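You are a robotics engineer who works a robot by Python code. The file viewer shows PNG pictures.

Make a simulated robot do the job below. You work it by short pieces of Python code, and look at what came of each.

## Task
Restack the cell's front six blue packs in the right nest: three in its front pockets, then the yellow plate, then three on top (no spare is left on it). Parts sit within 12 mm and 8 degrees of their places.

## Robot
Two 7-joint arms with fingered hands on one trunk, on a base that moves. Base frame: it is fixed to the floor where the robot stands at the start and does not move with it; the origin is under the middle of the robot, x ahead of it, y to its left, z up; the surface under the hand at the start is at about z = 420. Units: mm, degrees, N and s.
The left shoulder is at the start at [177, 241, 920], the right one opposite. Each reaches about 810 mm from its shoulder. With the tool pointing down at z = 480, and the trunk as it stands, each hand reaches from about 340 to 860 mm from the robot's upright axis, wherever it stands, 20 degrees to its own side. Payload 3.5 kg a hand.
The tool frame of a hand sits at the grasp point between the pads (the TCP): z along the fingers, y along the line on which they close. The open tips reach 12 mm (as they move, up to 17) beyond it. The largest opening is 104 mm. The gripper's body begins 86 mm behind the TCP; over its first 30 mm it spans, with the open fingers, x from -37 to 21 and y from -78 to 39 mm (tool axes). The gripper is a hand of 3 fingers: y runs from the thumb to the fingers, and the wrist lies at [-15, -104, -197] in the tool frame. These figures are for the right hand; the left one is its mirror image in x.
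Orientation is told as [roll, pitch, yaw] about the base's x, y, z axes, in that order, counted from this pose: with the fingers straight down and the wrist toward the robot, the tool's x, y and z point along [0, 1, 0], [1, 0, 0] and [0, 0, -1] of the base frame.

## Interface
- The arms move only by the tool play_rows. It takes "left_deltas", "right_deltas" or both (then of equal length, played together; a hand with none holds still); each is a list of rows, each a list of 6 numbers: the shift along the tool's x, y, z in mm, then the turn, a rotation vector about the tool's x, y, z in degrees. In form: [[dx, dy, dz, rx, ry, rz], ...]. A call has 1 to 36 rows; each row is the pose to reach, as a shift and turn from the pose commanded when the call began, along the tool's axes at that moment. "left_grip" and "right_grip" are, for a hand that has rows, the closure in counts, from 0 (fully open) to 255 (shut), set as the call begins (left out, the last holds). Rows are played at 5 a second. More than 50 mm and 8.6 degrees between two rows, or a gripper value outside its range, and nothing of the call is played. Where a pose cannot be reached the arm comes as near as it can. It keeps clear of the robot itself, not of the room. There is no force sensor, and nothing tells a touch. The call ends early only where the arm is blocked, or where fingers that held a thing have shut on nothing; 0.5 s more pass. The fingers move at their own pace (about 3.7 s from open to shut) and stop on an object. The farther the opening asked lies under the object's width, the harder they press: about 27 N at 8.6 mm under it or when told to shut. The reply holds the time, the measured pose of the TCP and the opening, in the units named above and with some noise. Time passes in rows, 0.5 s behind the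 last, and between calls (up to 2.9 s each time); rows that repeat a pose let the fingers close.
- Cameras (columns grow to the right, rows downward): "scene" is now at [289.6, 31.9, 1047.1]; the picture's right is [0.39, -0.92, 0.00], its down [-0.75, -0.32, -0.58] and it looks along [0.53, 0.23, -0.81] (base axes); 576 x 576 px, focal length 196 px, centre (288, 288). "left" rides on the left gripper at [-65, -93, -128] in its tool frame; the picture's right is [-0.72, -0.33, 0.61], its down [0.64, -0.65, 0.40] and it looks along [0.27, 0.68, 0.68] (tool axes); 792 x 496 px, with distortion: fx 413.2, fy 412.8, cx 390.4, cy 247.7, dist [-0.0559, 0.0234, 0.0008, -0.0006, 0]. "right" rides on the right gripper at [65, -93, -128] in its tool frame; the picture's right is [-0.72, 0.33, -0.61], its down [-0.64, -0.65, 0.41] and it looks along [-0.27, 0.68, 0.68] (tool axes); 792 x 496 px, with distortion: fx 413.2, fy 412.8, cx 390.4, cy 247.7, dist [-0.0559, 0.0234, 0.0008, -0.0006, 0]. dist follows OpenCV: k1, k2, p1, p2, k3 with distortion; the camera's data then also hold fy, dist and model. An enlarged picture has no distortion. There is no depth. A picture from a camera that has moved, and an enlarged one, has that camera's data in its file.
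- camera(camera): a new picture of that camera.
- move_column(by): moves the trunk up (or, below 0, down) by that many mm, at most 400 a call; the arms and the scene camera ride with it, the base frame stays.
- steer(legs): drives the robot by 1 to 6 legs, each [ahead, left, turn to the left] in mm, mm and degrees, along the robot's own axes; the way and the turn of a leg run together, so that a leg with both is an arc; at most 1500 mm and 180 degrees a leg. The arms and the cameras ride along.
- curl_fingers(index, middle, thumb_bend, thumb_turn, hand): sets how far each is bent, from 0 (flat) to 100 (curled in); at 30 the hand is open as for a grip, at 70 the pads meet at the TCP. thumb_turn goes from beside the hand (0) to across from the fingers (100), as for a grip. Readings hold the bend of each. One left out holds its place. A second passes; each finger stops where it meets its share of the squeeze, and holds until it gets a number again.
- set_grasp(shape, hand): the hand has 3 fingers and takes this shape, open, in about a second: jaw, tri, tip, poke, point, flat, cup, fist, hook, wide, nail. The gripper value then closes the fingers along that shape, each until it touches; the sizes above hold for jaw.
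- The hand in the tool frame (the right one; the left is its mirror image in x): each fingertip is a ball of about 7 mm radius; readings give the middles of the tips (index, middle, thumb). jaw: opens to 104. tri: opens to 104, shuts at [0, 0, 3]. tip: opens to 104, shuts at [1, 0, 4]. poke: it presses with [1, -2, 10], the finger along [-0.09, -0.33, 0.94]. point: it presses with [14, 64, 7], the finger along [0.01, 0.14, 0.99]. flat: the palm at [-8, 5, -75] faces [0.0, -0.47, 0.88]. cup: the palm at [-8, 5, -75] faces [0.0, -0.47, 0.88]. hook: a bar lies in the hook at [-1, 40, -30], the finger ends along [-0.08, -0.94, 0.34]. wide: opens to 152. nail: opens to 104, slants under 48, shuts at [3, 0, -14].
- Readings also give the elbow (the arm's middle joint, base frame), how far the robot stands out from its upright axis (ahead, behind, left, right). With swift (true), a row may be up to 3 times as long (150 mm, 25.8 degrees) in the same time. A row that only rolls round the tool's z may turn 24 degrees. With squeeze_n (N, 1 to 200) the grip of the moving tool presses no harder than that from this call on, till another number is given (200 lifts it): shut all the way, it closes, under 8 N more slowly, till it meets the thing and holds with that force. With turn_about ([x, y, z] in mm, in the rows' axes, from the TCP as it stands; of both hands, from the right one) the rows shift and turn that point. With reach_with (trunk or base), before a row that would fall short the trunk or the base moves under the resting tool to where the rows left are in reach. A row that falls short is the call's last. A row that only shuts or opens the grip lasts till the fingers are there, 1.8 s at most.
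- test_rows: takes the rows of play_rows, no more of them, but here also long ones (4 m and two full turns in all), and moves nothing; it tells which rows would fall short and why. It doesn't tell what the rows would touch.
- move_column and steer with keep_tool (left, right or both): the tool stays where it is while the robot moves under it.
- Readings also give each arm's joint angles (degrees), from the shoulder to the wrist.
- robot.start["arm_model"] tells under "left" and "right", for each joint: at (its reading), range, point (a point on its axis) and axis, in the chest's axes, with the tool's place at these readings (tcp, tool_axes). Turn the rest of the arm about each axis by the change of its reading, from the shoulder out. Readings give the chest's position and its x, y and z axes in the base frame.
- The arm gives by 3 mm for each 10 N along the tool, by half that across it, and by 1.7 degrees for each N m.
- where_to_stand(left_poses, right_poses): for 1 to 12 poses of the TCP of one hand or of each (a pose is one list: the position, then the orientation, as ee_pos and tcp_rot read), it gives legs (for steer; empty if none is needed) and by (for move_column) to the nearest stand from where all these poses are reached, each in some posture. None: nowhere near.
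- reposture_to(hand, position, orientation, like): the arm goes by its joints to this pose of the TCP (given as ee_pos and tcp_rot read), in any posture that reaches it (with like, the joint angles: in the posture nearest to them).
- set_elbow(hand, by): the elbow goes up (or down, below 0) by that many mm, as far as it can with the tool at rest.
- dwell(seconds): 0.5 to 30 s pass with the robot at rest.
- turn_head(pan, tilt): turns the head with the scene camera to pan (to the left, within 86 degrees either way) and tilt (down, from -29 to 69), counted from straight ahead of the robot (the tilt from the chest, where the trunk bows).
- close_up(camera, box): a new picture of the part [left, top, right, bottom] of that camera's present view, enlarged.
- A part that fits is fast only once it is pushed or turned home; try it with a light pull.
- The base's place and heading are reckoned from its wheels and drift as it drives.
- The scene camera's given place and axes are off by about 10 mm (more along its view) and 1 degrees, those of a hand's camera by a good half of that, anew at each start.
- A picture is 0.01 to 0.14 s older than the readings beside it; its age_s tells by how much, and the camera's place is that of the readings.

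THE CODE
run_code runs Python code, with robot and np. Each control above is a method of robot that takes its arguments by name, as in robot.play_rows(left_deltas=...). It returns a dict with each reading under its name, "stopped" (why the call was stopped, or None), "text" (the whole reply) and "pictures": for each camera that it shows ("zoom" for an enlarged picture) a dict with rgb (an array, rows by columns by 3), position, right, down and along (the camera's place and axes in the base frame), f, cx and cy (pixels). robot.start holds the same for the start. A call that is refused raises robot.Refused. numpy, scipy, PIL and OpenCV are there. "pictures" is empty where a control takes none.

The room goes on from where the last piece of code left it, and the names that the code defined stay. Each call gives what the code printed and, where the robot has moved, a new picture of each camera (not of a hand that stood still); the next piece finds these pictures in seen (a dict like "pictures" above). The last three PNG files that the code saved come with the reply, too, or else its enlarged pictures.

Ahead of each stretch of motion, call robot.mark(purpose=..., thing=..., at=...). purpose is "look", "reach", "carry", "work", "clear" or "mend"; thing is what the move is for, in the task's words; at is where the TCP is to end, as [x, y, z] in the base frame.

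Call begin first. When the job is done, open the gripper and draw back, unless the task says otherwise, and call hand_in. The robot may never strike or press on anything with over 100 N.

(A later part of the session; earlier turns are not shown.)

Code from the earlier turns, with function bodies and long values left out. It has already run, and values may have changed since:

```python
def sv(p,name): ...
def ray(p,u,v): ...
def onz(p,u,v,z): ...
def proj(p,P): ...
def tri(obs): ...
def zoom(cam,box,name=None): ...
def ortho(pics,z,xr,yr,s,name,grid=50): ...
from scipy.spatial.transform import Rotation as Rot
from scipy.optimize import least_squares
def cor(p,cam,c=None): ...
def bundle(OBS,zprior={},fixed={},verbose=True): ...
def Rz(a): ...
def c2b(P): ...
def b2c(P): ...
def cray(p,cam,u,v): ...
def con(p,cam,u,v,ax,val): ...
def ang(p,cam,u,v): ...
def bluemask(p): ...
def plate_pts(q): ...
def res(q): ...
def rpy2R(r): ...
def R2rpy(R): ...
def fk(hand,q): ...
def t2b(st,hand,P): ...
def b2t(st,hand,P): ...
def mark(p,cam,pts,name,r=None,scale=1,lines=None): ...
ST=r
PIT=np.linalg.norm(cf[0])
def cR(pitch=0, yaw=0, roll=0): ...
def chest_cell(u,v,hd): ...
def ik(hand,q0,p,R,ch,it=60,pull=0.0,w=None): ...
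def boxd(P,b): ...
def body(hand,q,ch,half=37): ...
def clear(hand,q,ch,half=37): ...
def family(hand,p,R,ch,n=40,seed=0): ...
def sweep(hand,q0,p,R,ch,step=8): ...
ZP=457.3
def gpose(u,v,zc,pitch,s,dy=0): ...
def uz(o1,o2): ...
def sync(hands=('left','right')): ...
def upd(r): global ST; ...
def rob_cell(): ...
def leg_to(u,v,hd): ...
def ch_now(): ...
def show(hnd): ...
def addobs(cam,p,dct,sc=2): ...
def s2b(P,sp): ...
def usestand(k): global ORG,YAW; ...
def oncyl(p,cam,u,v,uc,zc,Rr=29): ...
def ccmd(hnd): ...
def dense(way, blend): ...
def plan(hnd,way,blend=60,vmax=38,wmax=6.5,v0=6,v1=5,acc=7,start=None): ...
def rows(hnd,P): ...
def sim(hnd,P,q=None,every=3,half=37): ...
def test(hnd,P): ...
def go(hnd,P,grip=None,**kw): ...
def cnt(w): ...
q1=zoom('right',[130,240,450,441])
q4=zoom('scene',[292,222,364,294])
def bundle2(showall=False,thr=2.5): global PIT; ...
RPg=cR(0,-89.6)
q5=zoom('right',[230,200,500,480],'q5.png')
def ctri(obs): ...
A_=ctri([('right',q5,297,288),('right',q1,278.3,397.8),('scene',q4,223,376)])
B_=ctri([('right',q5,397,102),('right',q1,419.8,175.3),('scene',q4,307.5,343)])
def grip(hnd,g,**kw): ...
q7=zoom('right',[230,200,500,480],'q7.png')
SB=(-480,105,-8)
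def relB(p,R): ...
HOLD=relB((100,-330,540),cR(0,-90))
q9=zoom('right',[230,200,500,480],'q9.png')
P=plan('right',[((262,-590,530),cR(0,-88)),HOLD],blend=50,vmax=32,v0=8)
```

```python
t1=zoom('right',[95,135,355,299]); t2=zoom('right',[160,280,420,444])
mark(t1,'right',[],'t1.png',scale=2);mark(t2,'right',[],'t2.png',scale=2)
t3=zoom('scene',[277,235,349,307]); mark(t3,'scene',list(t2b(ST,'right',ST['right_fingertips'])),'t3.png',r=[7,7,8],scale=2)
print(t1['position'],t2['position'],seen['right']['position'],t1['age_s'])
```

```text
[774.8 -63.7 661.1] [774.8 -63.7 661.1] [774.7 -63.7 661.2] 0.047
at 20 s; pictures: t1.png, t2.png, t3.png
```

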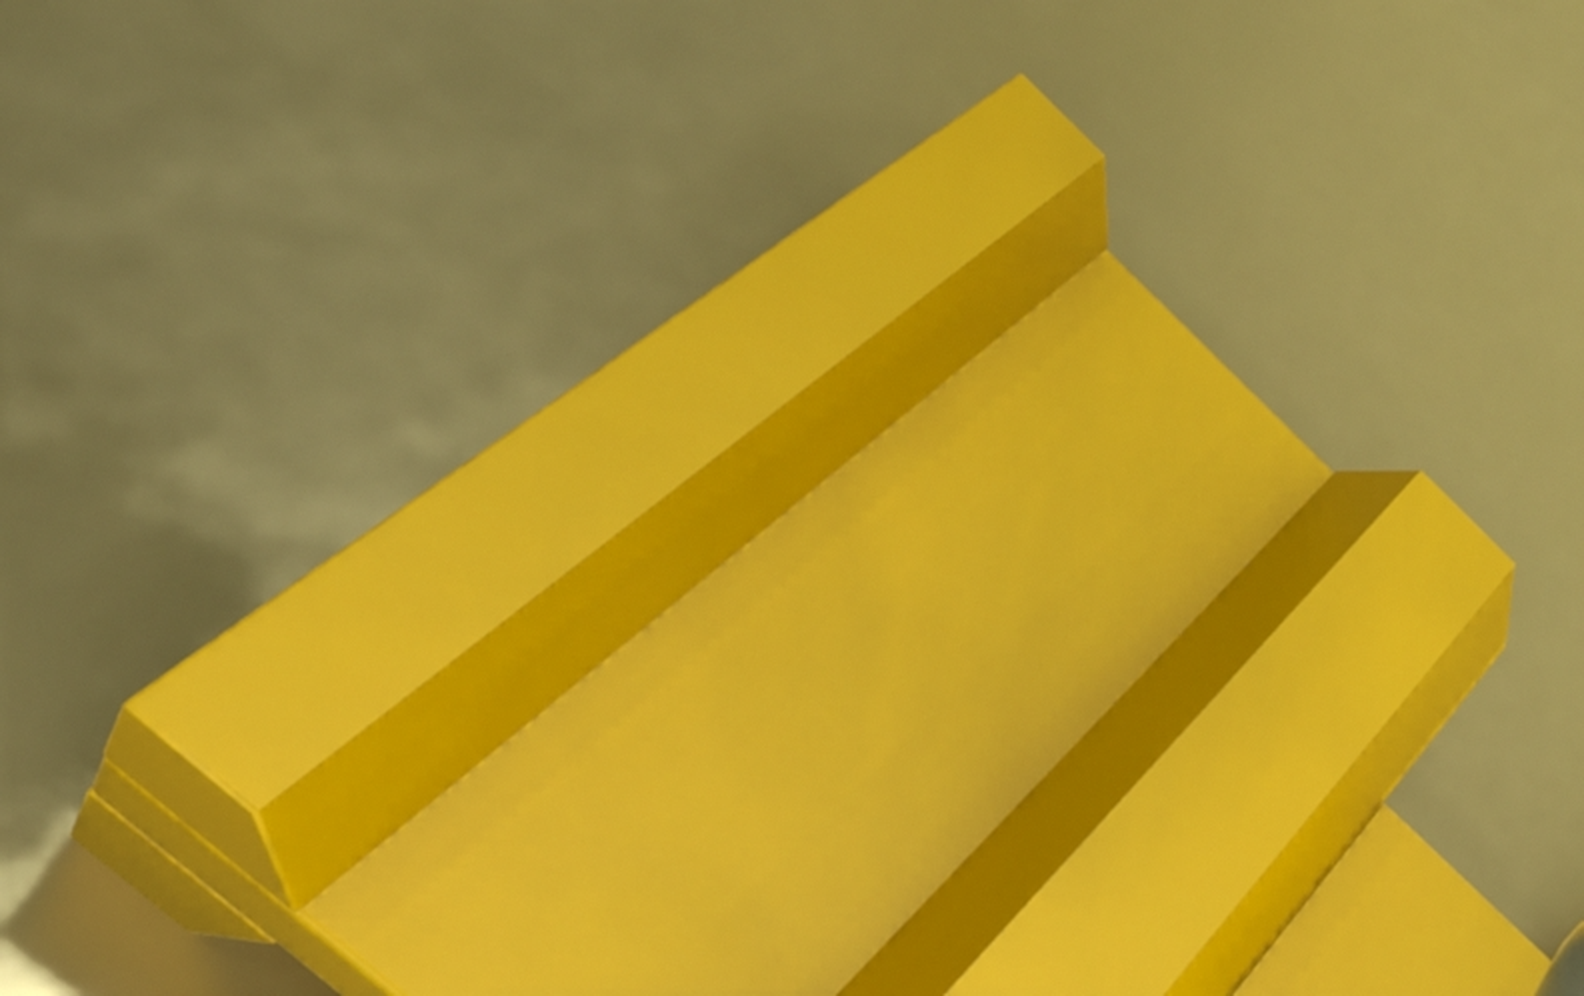

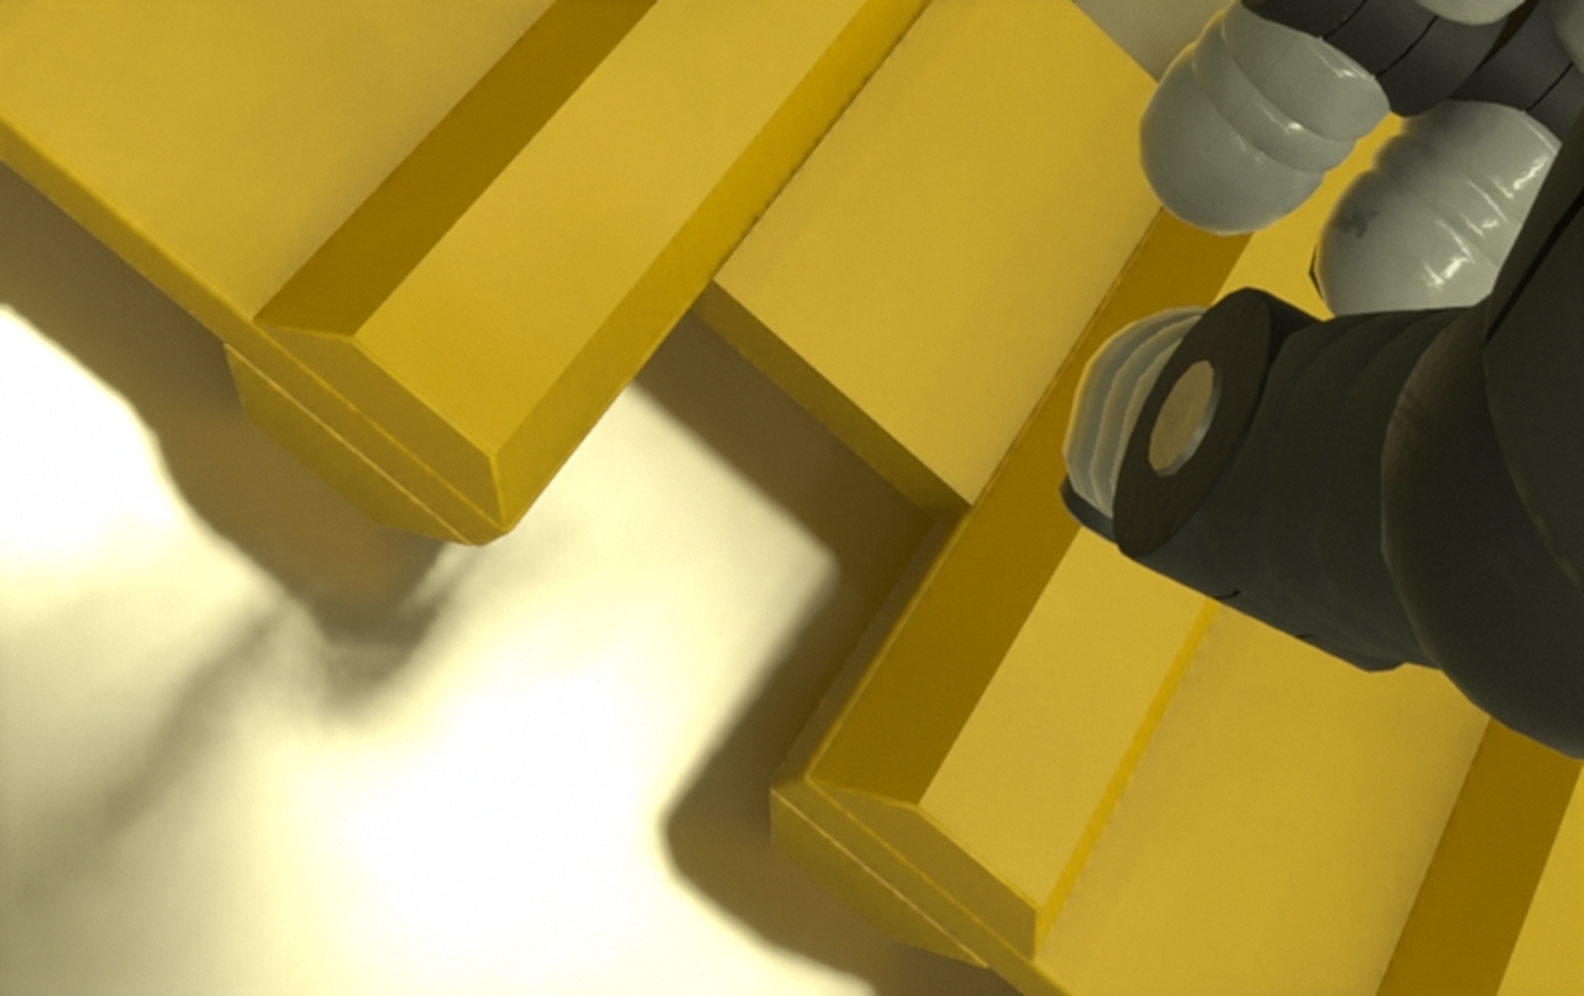

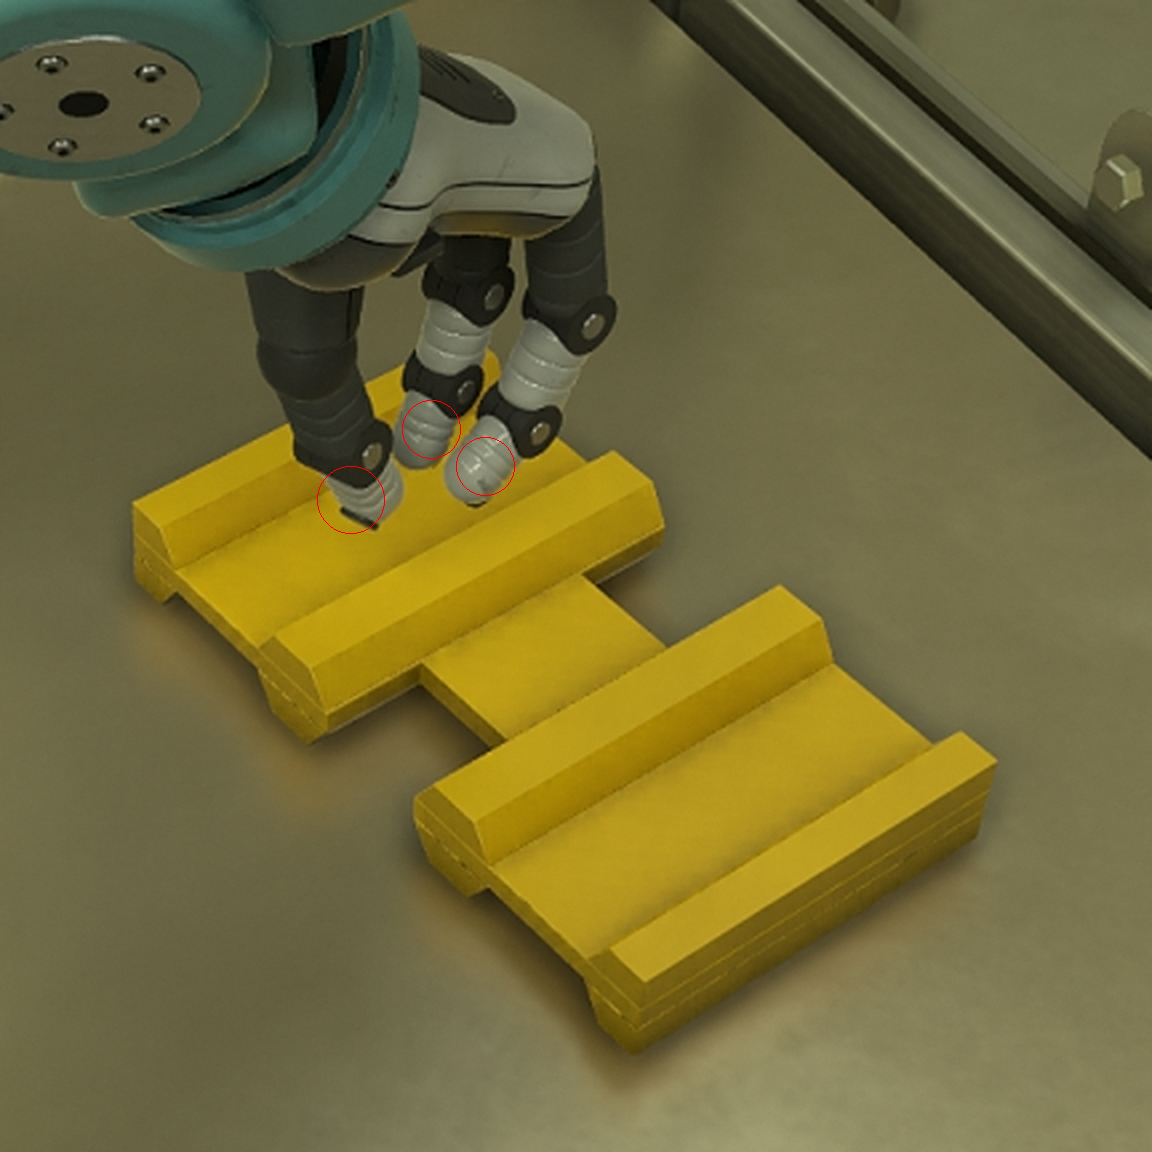

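```python
PM={'r4tfL':(105.3,59.7,450),'r4tnL':(92.3,59.7,450),'r4tfR':(105.3,-59.7,450),'r4tnR':(92.3,-59.7,450),'r3tfL':(41.3,59.7,450),'r3tnL':(25.4,59.7,450),'r3tfR':(41.3,-59.7,450),'r3tnR':(25.4,-59.7,450),
'r2tfL':(-25.4,59.7,450),'r2tnL':(-41.3,59.7,450),'r2tfR':(-25.4,-59.7,450),'r2tnR':(-41.3,-59.7,450),'r1tfL':(-92.3,59.7,450),'r1tnL':(-105.3,59.7,450),'r1tfR':(-92.3,-59.7,450),'r1tnR':(-105.3,-59.7,450),'nL':(17.7,28.1,439.3),'nR':(17.7,-28.1,439.3),'nL2':(-17.7,28.1,439.3),'r3mnL':(17.7,59.7,439.3),'r4mnL':(85,59.7,439.3),'r4mnR':(85,-59.7,439.3)}
PM={k:np.array(v)-[0,0,435.2] for k,v in PM.items()}
def fitplate(obs,x0):
    def rs(x):
        R=Rot.from_euler('xyz',x[3:],degrees=True).as_matrix(); r=[]
        for cam,p,dct,sc in obs:
            for k,uv in dct.items(): r+=list((proj(cor(p,cam),c2b(R@PM[k]+x[:3]))-((np.array(uv)+.5)/sc-.5))/p['f']/0.001)
        return r
    s=least_squares(rs,x0); print('plate pose',s.x.round(2),'rms',np.sqrt(np.mean(s.fun**2)).round(2)); return s.x
o1=('right',t1,{'r4tfR':(1020,73),'r4tnR':(1105,156),'r4tfL':(123,708),'r4tnL':(256,812),'r3tfR':(1420,471),'r3tnR':(1516,565),'nR':(1382,802)},2)
o2=('right',t2,{'r3tfL':(355,337),'r3tnL':(496,456),'nL':(713,280),'nL2':(972,505),'r2tfL':(918,805),'r2tnL':(1038,908)},2)
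o3=('scene',t3,{'r4tfL':(133,501),'r4tnL':(161,527),'r3tfL':(275,633),'r3tnL':(313,667),'r3tfR':(613,450),'r3tnR':(652,481),'r2tfL':(435,780),'r2tnL':(477,818),'r2tfR':(780,585),'r2tnR':(823,619),'r1tfL':(611,948),'r1tnL':(648,982),'r1tfR':(961,731),'r1tnR':(998,762),'nL':(421,663),'nR':(581,575)},2)
fitplate([o1,o2],[250,-520,435,0,0,8]); fitplate([o3],[250,-520,435,0,0,8]); PP=fitplate([o1,o2,o3],[250,-520,435,0,0,8])
print('earlier, in hand:')
for q_,dct in ((q5,{'nL':(297,288),'nR':(397,102),'r3tfL':(117,361),'r3tnL':(201,415),'r3mnL':(209,442)}),(q7,{'nL':(294,295),'nR':(393,110),'r3tfL':(112,368),'r3tnL':(195,426),'r3mnL':(203,453)}),(q9,{'nL':(290,293),'nR':(393,110),'r3tfL':(107,365),'r3tnL':(190,423),'r3mnL':(198,450)})):
    fitplate([('right',q_,dct,1)],[260,-612,450,0,0,0])
```

```text
plate pose [ 2.6009e+02 -5.2709e+02  4.3377e+02 -7.0000e-02 -1.0000e-01  8.6700e+00] rms 0.75
plate pose [ 2.6190e+02 -5.2618e+02  4.3542e+02  5.1000e-01 -1.5000e-01  8.7000e+00] rms 0.32
plate pose [ 2.6013e+02 -5.2627e+02  4.3529e+02  2.7000e-01  2.7000e-01  8.5500e+00] rms 1.36
earlier, in hand:
plate pose [ 2.6120e+02 -6.1268e+02  4.3333e+02 -6.0000e-02 -1.3500e+00  4.9000e-01] rms 1.08
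plate pose [ 2.6125e+02 -6.1051e+02  4.3347e+02  1.2700e+00 -2.2300e+00 -8.0000e-02] rms 1.66
plate pose [ 2.6120e+02 -6.0986e+02  4.7475e+02  6.7000e-01 -2.3400e+00 -5.7000e-01] rms 1.39
at 20 s; pictures: none, as the robot has not moved
```

```python
np.set_printoptions(suppress=True)
pyaw=8.65; RPg=cR(3,-90+pyaw); pg=np.array([260.4,-526.9,433.8])+Rz(pyaw)@np.array([2.7,0,0])
robot.mark(purpose='mend',thing='yellow plate',at=c2b(pg).round().tolist())
P=plan('right',[(pg+[0,0,70],RPg),(pg+[0,0,36],RPg)],blend=30,vmax=9,v0=4,v1=4,acc=4); print(len(P)); go('right',P,grip=cnt(76))
t4=zoom('right',[130,240,450,441])
Pw={k:c2b(Rz(pyaw)@v+[260.4,-526.9,434.2]) for k,v in PM.items()}
mark(t4,'right',list(Pw.values())+list(t2b(ST,'right',ST['right_fingertips'])),'t4.png',r=[.5]*len(Pw)+[7,7,8],scale=2)
```

```text
12
NOTE ["right joints allow a turn about the tool's z of: [50.0, -140.0]"]
right t 23.0 cell [ 261.4 -526.7  471.5] [  0.1   2.6 -81.2] err [-1.7 -0.2  1.7] w 77.2 bend [41.0, 41.0, 40.0, 99.0]
  tips [[5.2, 44.9, 4.4], [-11.0, 45.2, 3.9], [-0.7, -45.8, 3.7]] cell [[273.4, -570.0, 465.1], [257.4, -572.8, 465.5], [253.6, -481.4, 469.9]]
  q [99.0, 69.6, -119.8, 71.9, -114.9, 64.4, -45.5] elbow [  50. -514.  866.] clear {'wrist': 285, 'fore': 199, 'upper': 194, 'cam': 326, 'cable': 340, 'flange': 255, 'palm': 198, 'thumb': 264, 'finger': 166} chest [111.0, 77.5, 927.9]
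at 23 s; pictures: scene, right, t4.png
```

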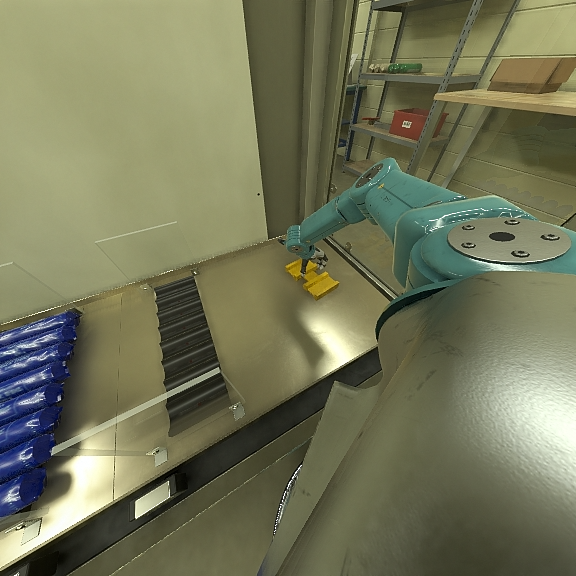

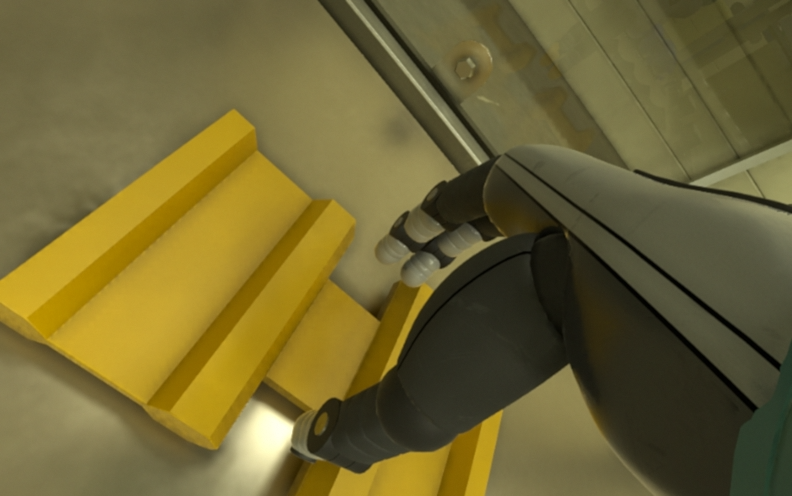

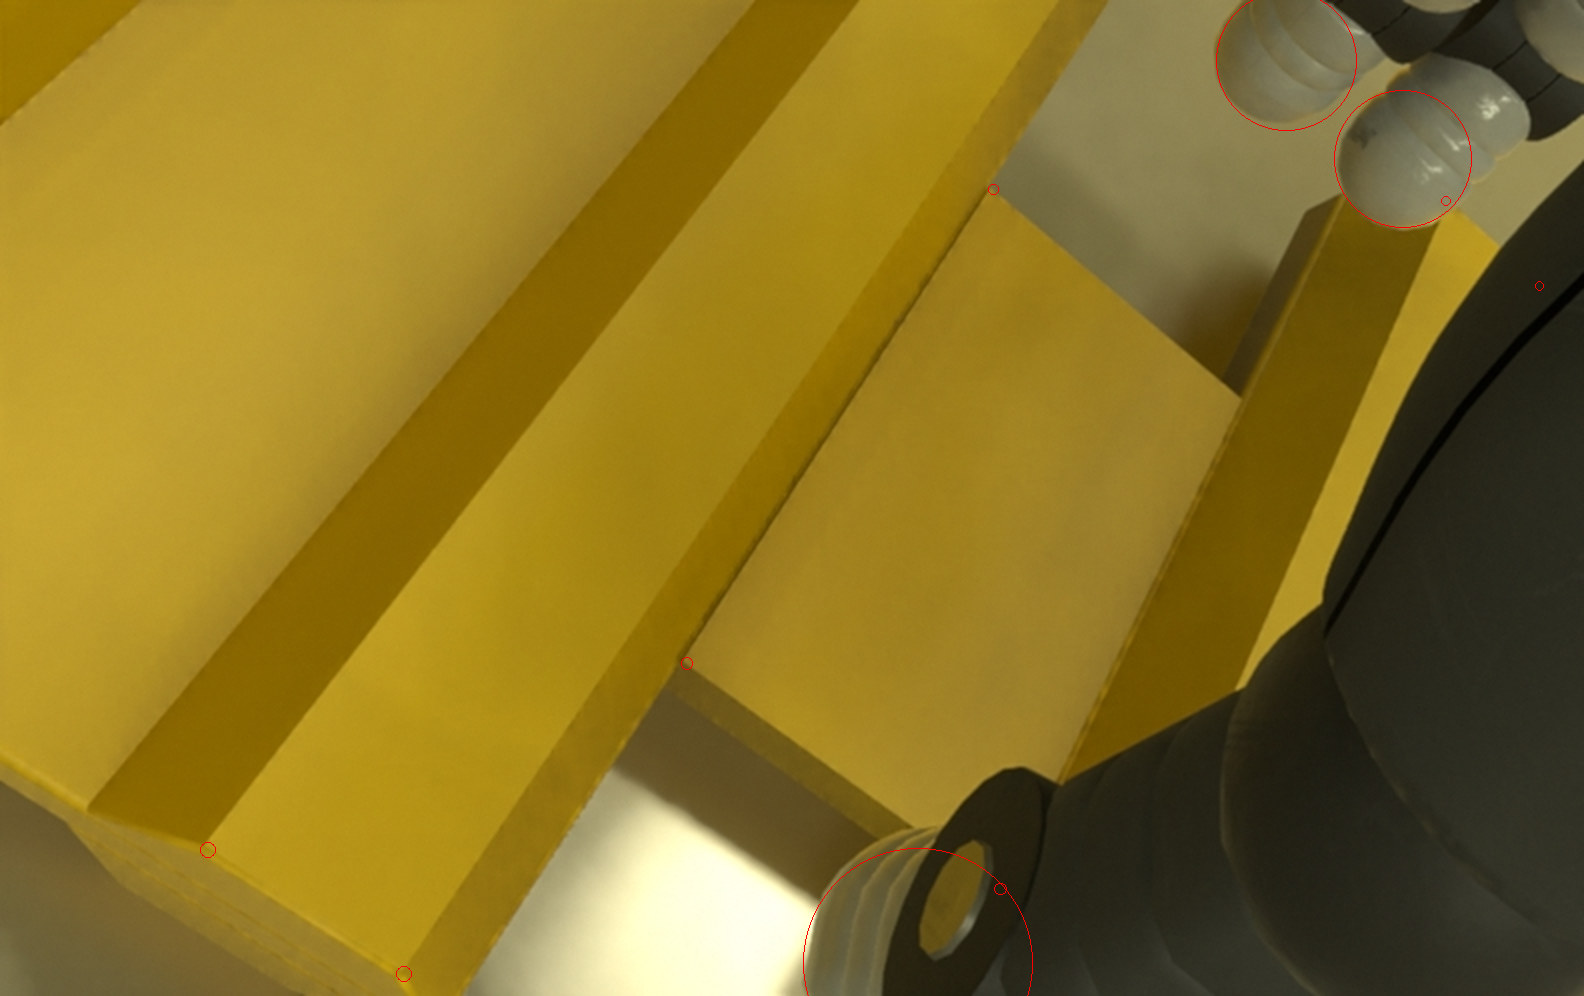

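```python
sync(['right'])
P=plan('right',[(pg+[0,0,22],RPg),(pg,RPg)],blend=5,vmax=12,v0=4,v1=2,acc=4); print(len(P)); go('right',P)
zc=ST['right_ee_pos'][2]
assert zc<435.5
go('right',[ccmd('right')],grip=255,squeeze_n=18)
t5=zoom('right',[230,200,500,480],'t5.png'); t6=zoom('scene',[290,253,338,301],'t6.png')
```

```text
7
NOTE ["right joints allow a turn about the tool's z of: [30.0, -60.0]"]
right t 24.5 cell [ 265.  -525.9  434.6] [ -0.1   3.2 -81.7] err [1.9 0.6 0.8] w 77.1 bend [41.0, 41.0, 40.0, 99.0]
  tips [[5.2, 44.9, 4.4], [-11.0, 45.2, 3.9], [-0.7, -45.8, 3.7]] cell [[276.6, -569.3, 427.7], [260.6, -571.9, 428.2], [257.6, -480.6, 433.5]]
  q [92.3, 63.8, -119.2, 62.4, -110.9, 58.5, -46.5] elbow [  57. -494.  844.] clear {'wrist': 281, 'fore': 221, 'upper': 216, 'cam': 322, 'cable': 340, 'flange': 252, 'palm': 196, 'thumb': 262, 'finger': 165} chest [110.7, 77.5, 928.0]
NOTE ["right joints allow a turn about the tool's z of: [30.0, -60.0]"]
right t 27.0 cell [ 265.4 -526.5  434.6] [  0.    3.2 -81.7] err [2.3 0.  0.8] w 47.7 bend [53.0, 53.0, 52.0, 100.0]
  tips [[5.6, 28.3, 4.8], [-10.5, 29.5, 3.9], [0.1, -34.1, 3.6]] cell [[275.0, -553.3, 428.2], [259.3, -556.9, 429.1], [260.6, -492.6, 432.9]]
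  q [92.1, 63.7, -119.2, 62.3, -110.8, 58.3, -46.5] elbow [  53. -493.  841.] clear {'wrist': 281, 'fore': 221, 'upper': 216, 'cam': 322, 'cable': 340, 'flange': 252, 'palm': 196, 'thumb': 255, 'finger': 179} chest [110.9, 77.4, 928.0]
at 27 s; pictures: scene, right, t5.png, t6.png
```

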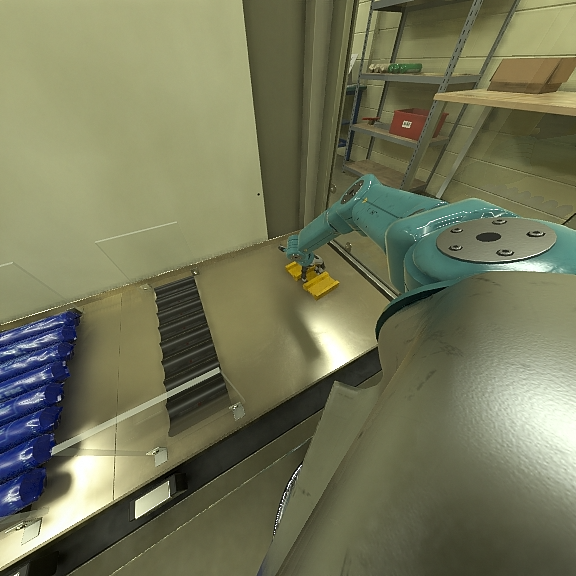

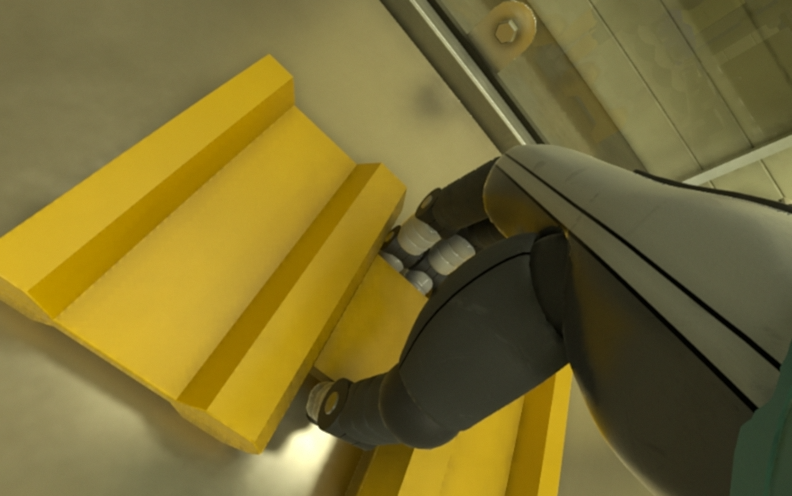

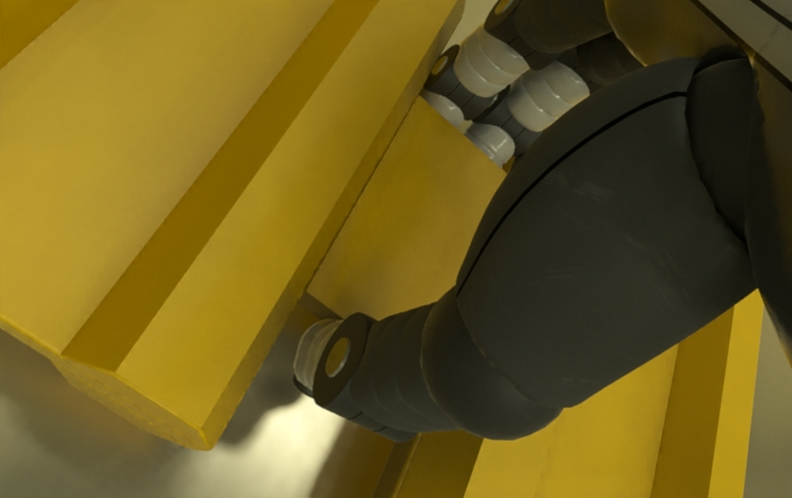

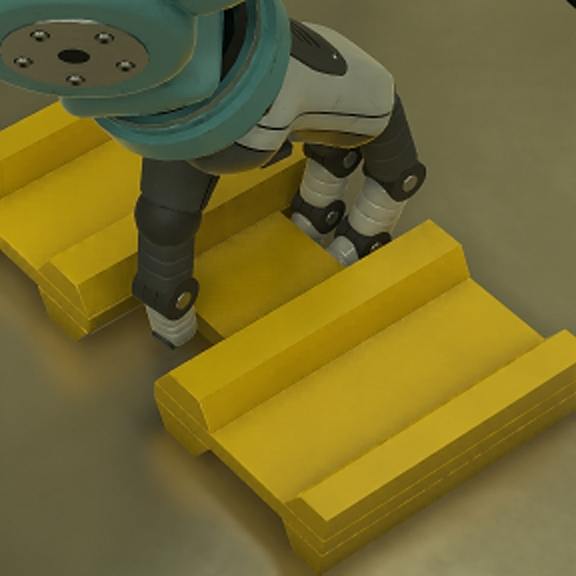

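```python
HOLD=relB((100,-350,461),cR(3,-90)); print(HOLD[0])
robot.mark(purpose='carry',thing='yellow plate',at=c2b(HOLD[0]).round().tolist())
P=plan('right',[(pg+[0,0,27],RPg),HOLD],blend=16,vmax=24,v0=3,v1=3,acc=3); print(len(P)); sim('right',P,every=0)
go('right',P)
t7=zoom('right',[230,200,500,480],'t7.png')
chB=chest_cell(*SB)
ZP=454.0
for o in sweep('left',[95,55,-115,62,25,-14,85],*gpose(4*PIT,446,ZP,0,12),chB,step=16): print(o)
print()
for o in sweep('left',[120,65,-115,90,60,-50,60],(4*PIT,446,745),cR(0),chB,step=16): print(o)
```

```text
[ 261.51889243 -209.21293204  461.        ]
24
min clearance {'wrist': 182, 'fore': 190, 'upper': 202, 'cam': 229, 'cable': 244, 'flange': 224, 'palm': 196, 'thumb': 258, 'finger': 174}
NOTE ["right joints allow a turn about the tool's z of: [40.0, -150.0]"]
right t 32.0 cell [ 262.7 -209.1  459.5] [ -0.2   3.3 -49.8] err [ 1.2  0.1 -1.5] w 37.0 bend [57.0, 60.0, 55.0, 100.0]
  tips [[5.5, 25.0, 2.6], [-11.0, 20.9, 2.8], [-0.8, -29.5, 2.9]] cell [[282.9, -224.5, 455.4], [267.7, -232.0, 455.5], [243.0, -187.0, 458.3]]
  q [101.1, 35.0, -118.0, 70.0, -120.2, 72.6, -44.9] elbow [  92. -340.  838.] clear {'wrist': 184, 'fore': 192, 'upper': 240, 'cam': 239, 'cable': 258, 'flange': 226, 'palm': 235, 'thumb': 261, 'finger': 248} chest [111.3, 77.6, 927.8]
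(array([ 111.,   45., -143.,   65.,   44.,  -10.,   87.]), array([-21., 487., 877.]), 107, 156, 4)
(array([ 108.,   47., -136.,   65.,   50.,  -13.,   75.]), array([-28., 495., 869.]), 101, 157, 11)
(array([ 104.,   50., -126.,   65.,   54.,  -16.,   65.]), array([-37., 504., 858.]), 91, 158, 21)
(array([  98.,   52., -115.,   65.,   56.,  -19.,   57.]), array([-47., 511., 845.]), 81, 159, 32)
(array([  92.,   53., -103.,   65.,   55.,  -23.,   50.]), array([-57., 516., 830.]), 70, 160, 44)
(array([ 85.,  54., -91.,  65.,  54., -27.,  44.]), array([-67., 519., 815.]), 58, 161, 56)
(array([ 78.,  53., -78.,  65.,  53., -30.,  38.]), array([-76., 519., 799.]), 44, 162, 63)
(array([ 71.,  52., -65.,  65.,  50., -34.,  33.]), array([-85., 517., 782.]), 30, 163, 63)
(array([ 65.,  50., -53.,  65.,  47., -38.,  27.]), array([-94., 511., 764.]), 15, 164, 63)
(array([ 59.,  46., -41.,  65.,  44., -42.,  21.]), array([-102.,  502.,  746.]), 0, 166, 63)
(array([ 55.,  42., -29.,  65.,  40., -46.,  15.]), array([-108.,  489.,  727.]), -14, 167, 63)
(array([ 52.,  36., -17.,  65.,  35., -49.,   8.]), array([-113.,  471.,  709.]), -28, 169, 59)
(array([ 51.,  30.,  -6.,  65.,  30., -53.,   1.]), array([-115.,  448.,  693.]), -40, 171, 53)
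(array([ 51.,  24.,   4.,  65.,  24., -56.,  -7.]), array([-113.,  423.,  681.]), -45, 169, 47)
(array([ 52.,  18.,  15.,  65.,  17., -59., -15.]), array([-109.,  395.,  674.]), -43, 167, 41)
(array([ 54.,  11.,  25.,  65.,  11., -60., -22.]), array([-101.,  367.,  673.]), -36, 165, 34)
(array([ 57.,   6.,  35.,  65.,   5., -61., -30.]), array([-90., 341., 677.]), -43, 163, 29)
(array([ 62.,   1.,  46.,  65.,  -2., -61., -38.]), array([-77., 317., 686.]), -46, 162, 24)
(array([ 67.,  -3.,  56.,  65.,  -8., -61., -46.]), array([-62., 297., 699.]), -29, 160, 20)
(array([ 72.,  -6.,  67.,  65., -15., -59., -54.]), array([-47., 282., 717.]), -5, 159, 17)
(array([ 78.,  -8.,  78.,  65., -21., -57., -61.]), array([-32., 272., 737.]), 19, 158, 15)
(array([ 84.,  -9.,  89.,  65., -26., -55., -69.]), array([-17., 267., 759.]), 42, 157, 14)
(array([ 90.,  -8., 100.,  65., -32., -52., -76.]), array([ -4., 267., 783.]), 64, 157, 15)
(array([ 96.,  -6., 111.,  65., -37., -48., -83.]), array([  8., 273., 807.]), 84, 156, 17)
(array([102.,  -4., 122.,  65., -42., -43., -90.]), array([ 18., 284., 830.]), 102, 156, 19)
(array([107.,   0., 133.,  65., -47., -39., -98.]), array([ 26., 300., 852.]), 116, 156, 14)
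(array([ 111.,    5.,  143.,   65.,  -51.,  -33., -106.]), array([ 30., 321., 871.]), 126, 157, 4)

(array([ 157.,   59., -145.,   88.,   89.,  -41.,   37.]), array([ -93.,  548., 1012.]), 256, 285, 2)
(array([ 150.,   63., -133.,   88.,   84.,  -46.,   36.]), array([-95., 557., 990.]), 246, 285, 14)
(array([ 142.,   66., -121.,   88.,   80.,  -51.,   36.]), array([-96., 562., 971.]), 234, 285, 26)
(array([ 134.,   67., -109.,   88.,   77.,  -55.,   35.]), array([-96., 565., 953.]), 219, 286, 36)
(array([125.,  68., -97.,  88.,  74., -59.,  33.]), array([-95., 567., 936.]), 203, 286, 45)
(array([115.,  68., -85.,  88.,  71., -62.,  32.]), array([-95., 567., 921.]), 187, 286, 53)
(array([106.,  68., -72.,  88.,  68., -66.,  31.]), array([-93., 565., 904.]), 171, 287, 49)
(array([ 98.,  66., -60.,  88.,  65., -69.,  29.]), array([-91., 562., 887.]), 153, 287, 46)
(array([ 89.,  64., -48.,  88.,  61., -74.,  27.]), array([-89., 557., 868.]), 134, 288, 41)
(array([ 82.,  60., -36.,  88.,  57., -78.,  24.]), array([-84., 548., 846.]), 112, 289, 37)
(array([ 77.,  55., -25.,  88.,  51., -83.,  20.]), array([-79., 534., 823.]), 88, 290, 32)
(array([ 73.,  49., -15.,  88.,  45., -89.,  15.]), array([-71., 515., 800.]), 64, 291, 26)
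(array([ 71.,  42.,  -6.,  88.,  37., -94.,   9.]), array([-62., 490., 779.]), 43, 293, 21)
(array([ 71.,  34.,   2.,  88.,  29., -98.,   3.]), array([-52., 461., 764.]), 27, 295, 17)
(array([  72.,   27.,   10.,   88.,   20., -101.,   -4.]), array([-41., 430., 754.]), 17, 294, 14)
(array([  74.,   20.,   17.,   88.,   11., -103.,  -12.]), array([-30., 397., 751.]), 15, 292, 12)
(array([  77.,   13.,   25.,   88.,    2., -104.,  -20.]), array([-20., 365., 754.]), 21, 290, 11)
(array([  80.,    7.,   32.,   88.,   -8., -104.,  -28.]), array([-10., 334., 763.]), 33, 287, 11)
(array([  84.,    1.,   39.,   88.,  -17., -102.,  -36.]), array([ -1., 305., 778.]), 52, 285, 13)
(array([ 89.,  -4.,  48.,  88., -25., -99., -43.]), array([  6., 280., 799.]), 80, 284, 16)
(array([ 95.,  -9.,  56.,  88., -34., -96., -50.]), array([ 12., 258., 824.]), 112, 282, 14)
(array([101., -12.,  65.,  88., -41., -91., -56.]), array([ 16., 241., 853.]), 141, 281, 11)
(array([108., -15.,  75.,  88., -49., -85., -61.]), array([ 18., 229., 884.]), 168, 280, 8)
(array([115., -16.,  84.,  88., -55., -79., -66.]), array([ 18., 223., 917.]), 193, 280, 7)
(array([123., -16.,  94.,  88., -62., -73., -70.]), array([ 17., 223., 951.]), 212, 279, 7)
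(array([130., -15., 104.,  88., -68., -66., -74.]), array([ 13., 229., 984.]), 231, 279, 8)
(array([137., -12., 114.,  88., -74., -58., -77.]), array([   8.,  241., 1016.]), 243, 279, 11)
(array([144.,  -9., 123.,  88., -80., -51., -79.]), array([   0.,  259., 1045.]), 254, 279, 14)
(array([150.,  -4., 132.,  88., -87., -42., -80.]), array([  -9.,  282., 1071.]), 259, 278, 15)
(array([155.,   1., 141.,  88., -95., -34., -80.]), array([ -19.,  309., 1090.]), 263, 278, 6)
at 32 s; pictures: scene, right, t7.png
```

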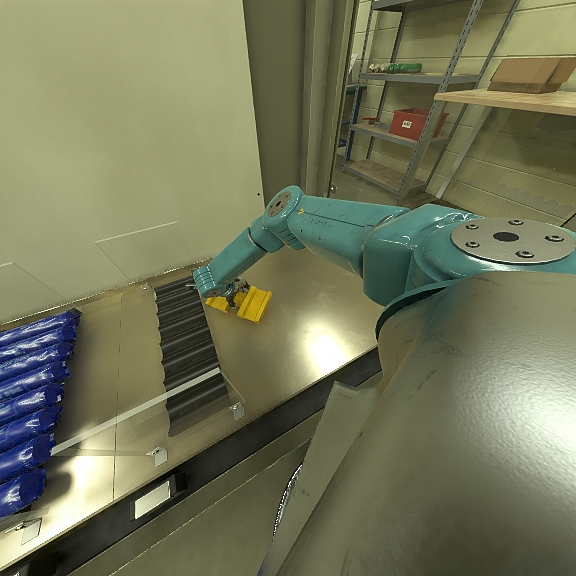

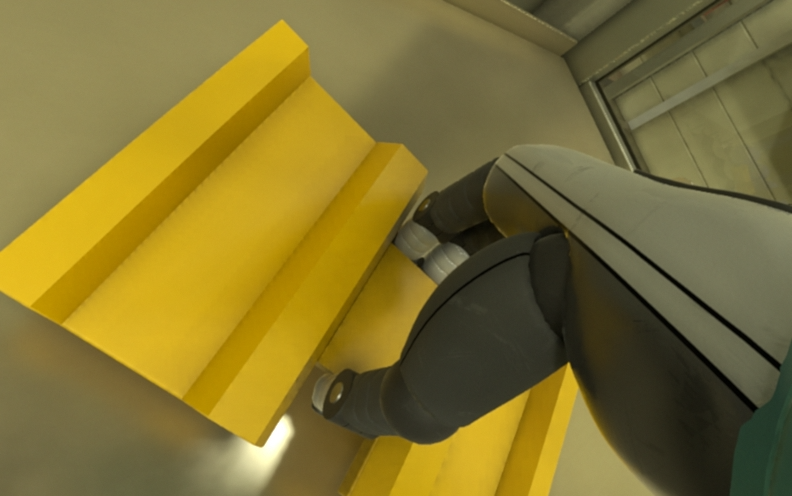

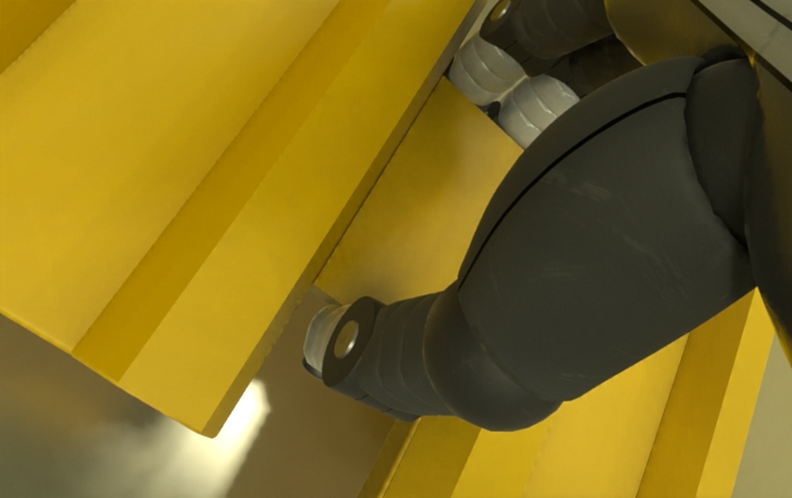

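```python
rr=robot.camera(camera='right'); t8=rr['pictures']['right']; print(rr['text'][:1500])
mark(t8,'right',[],'t8.png',scale=2)
t9=zoom('scene',[195,255,280,340]); mark(t9,'scene',list(t2b(ST,'right',ST['right_fingertips'])),'t9.png',r=[7,7,8],scale=2)
x=fitplate([('right',t7,{'nL':(312,285),'nR':(444,74),'r3tfL':(117,383),'r3tnL':(201,435)},1),('right',t8,{'r4tfR':(282,19),'r4tnR':(309,48),'r3tfR':(402,143),'r3tnR':(428,172),'r4tnL':(31,308),'r4mnL':(62,323)},1)],[260,-209,465,0,0,40])
```

```text
taken
plate pose [ 261.2  -212.83  466.03  -11.74   -3.15   42.54] rms 2.39
at 32 s; pictures: t8.png, t9.png
```

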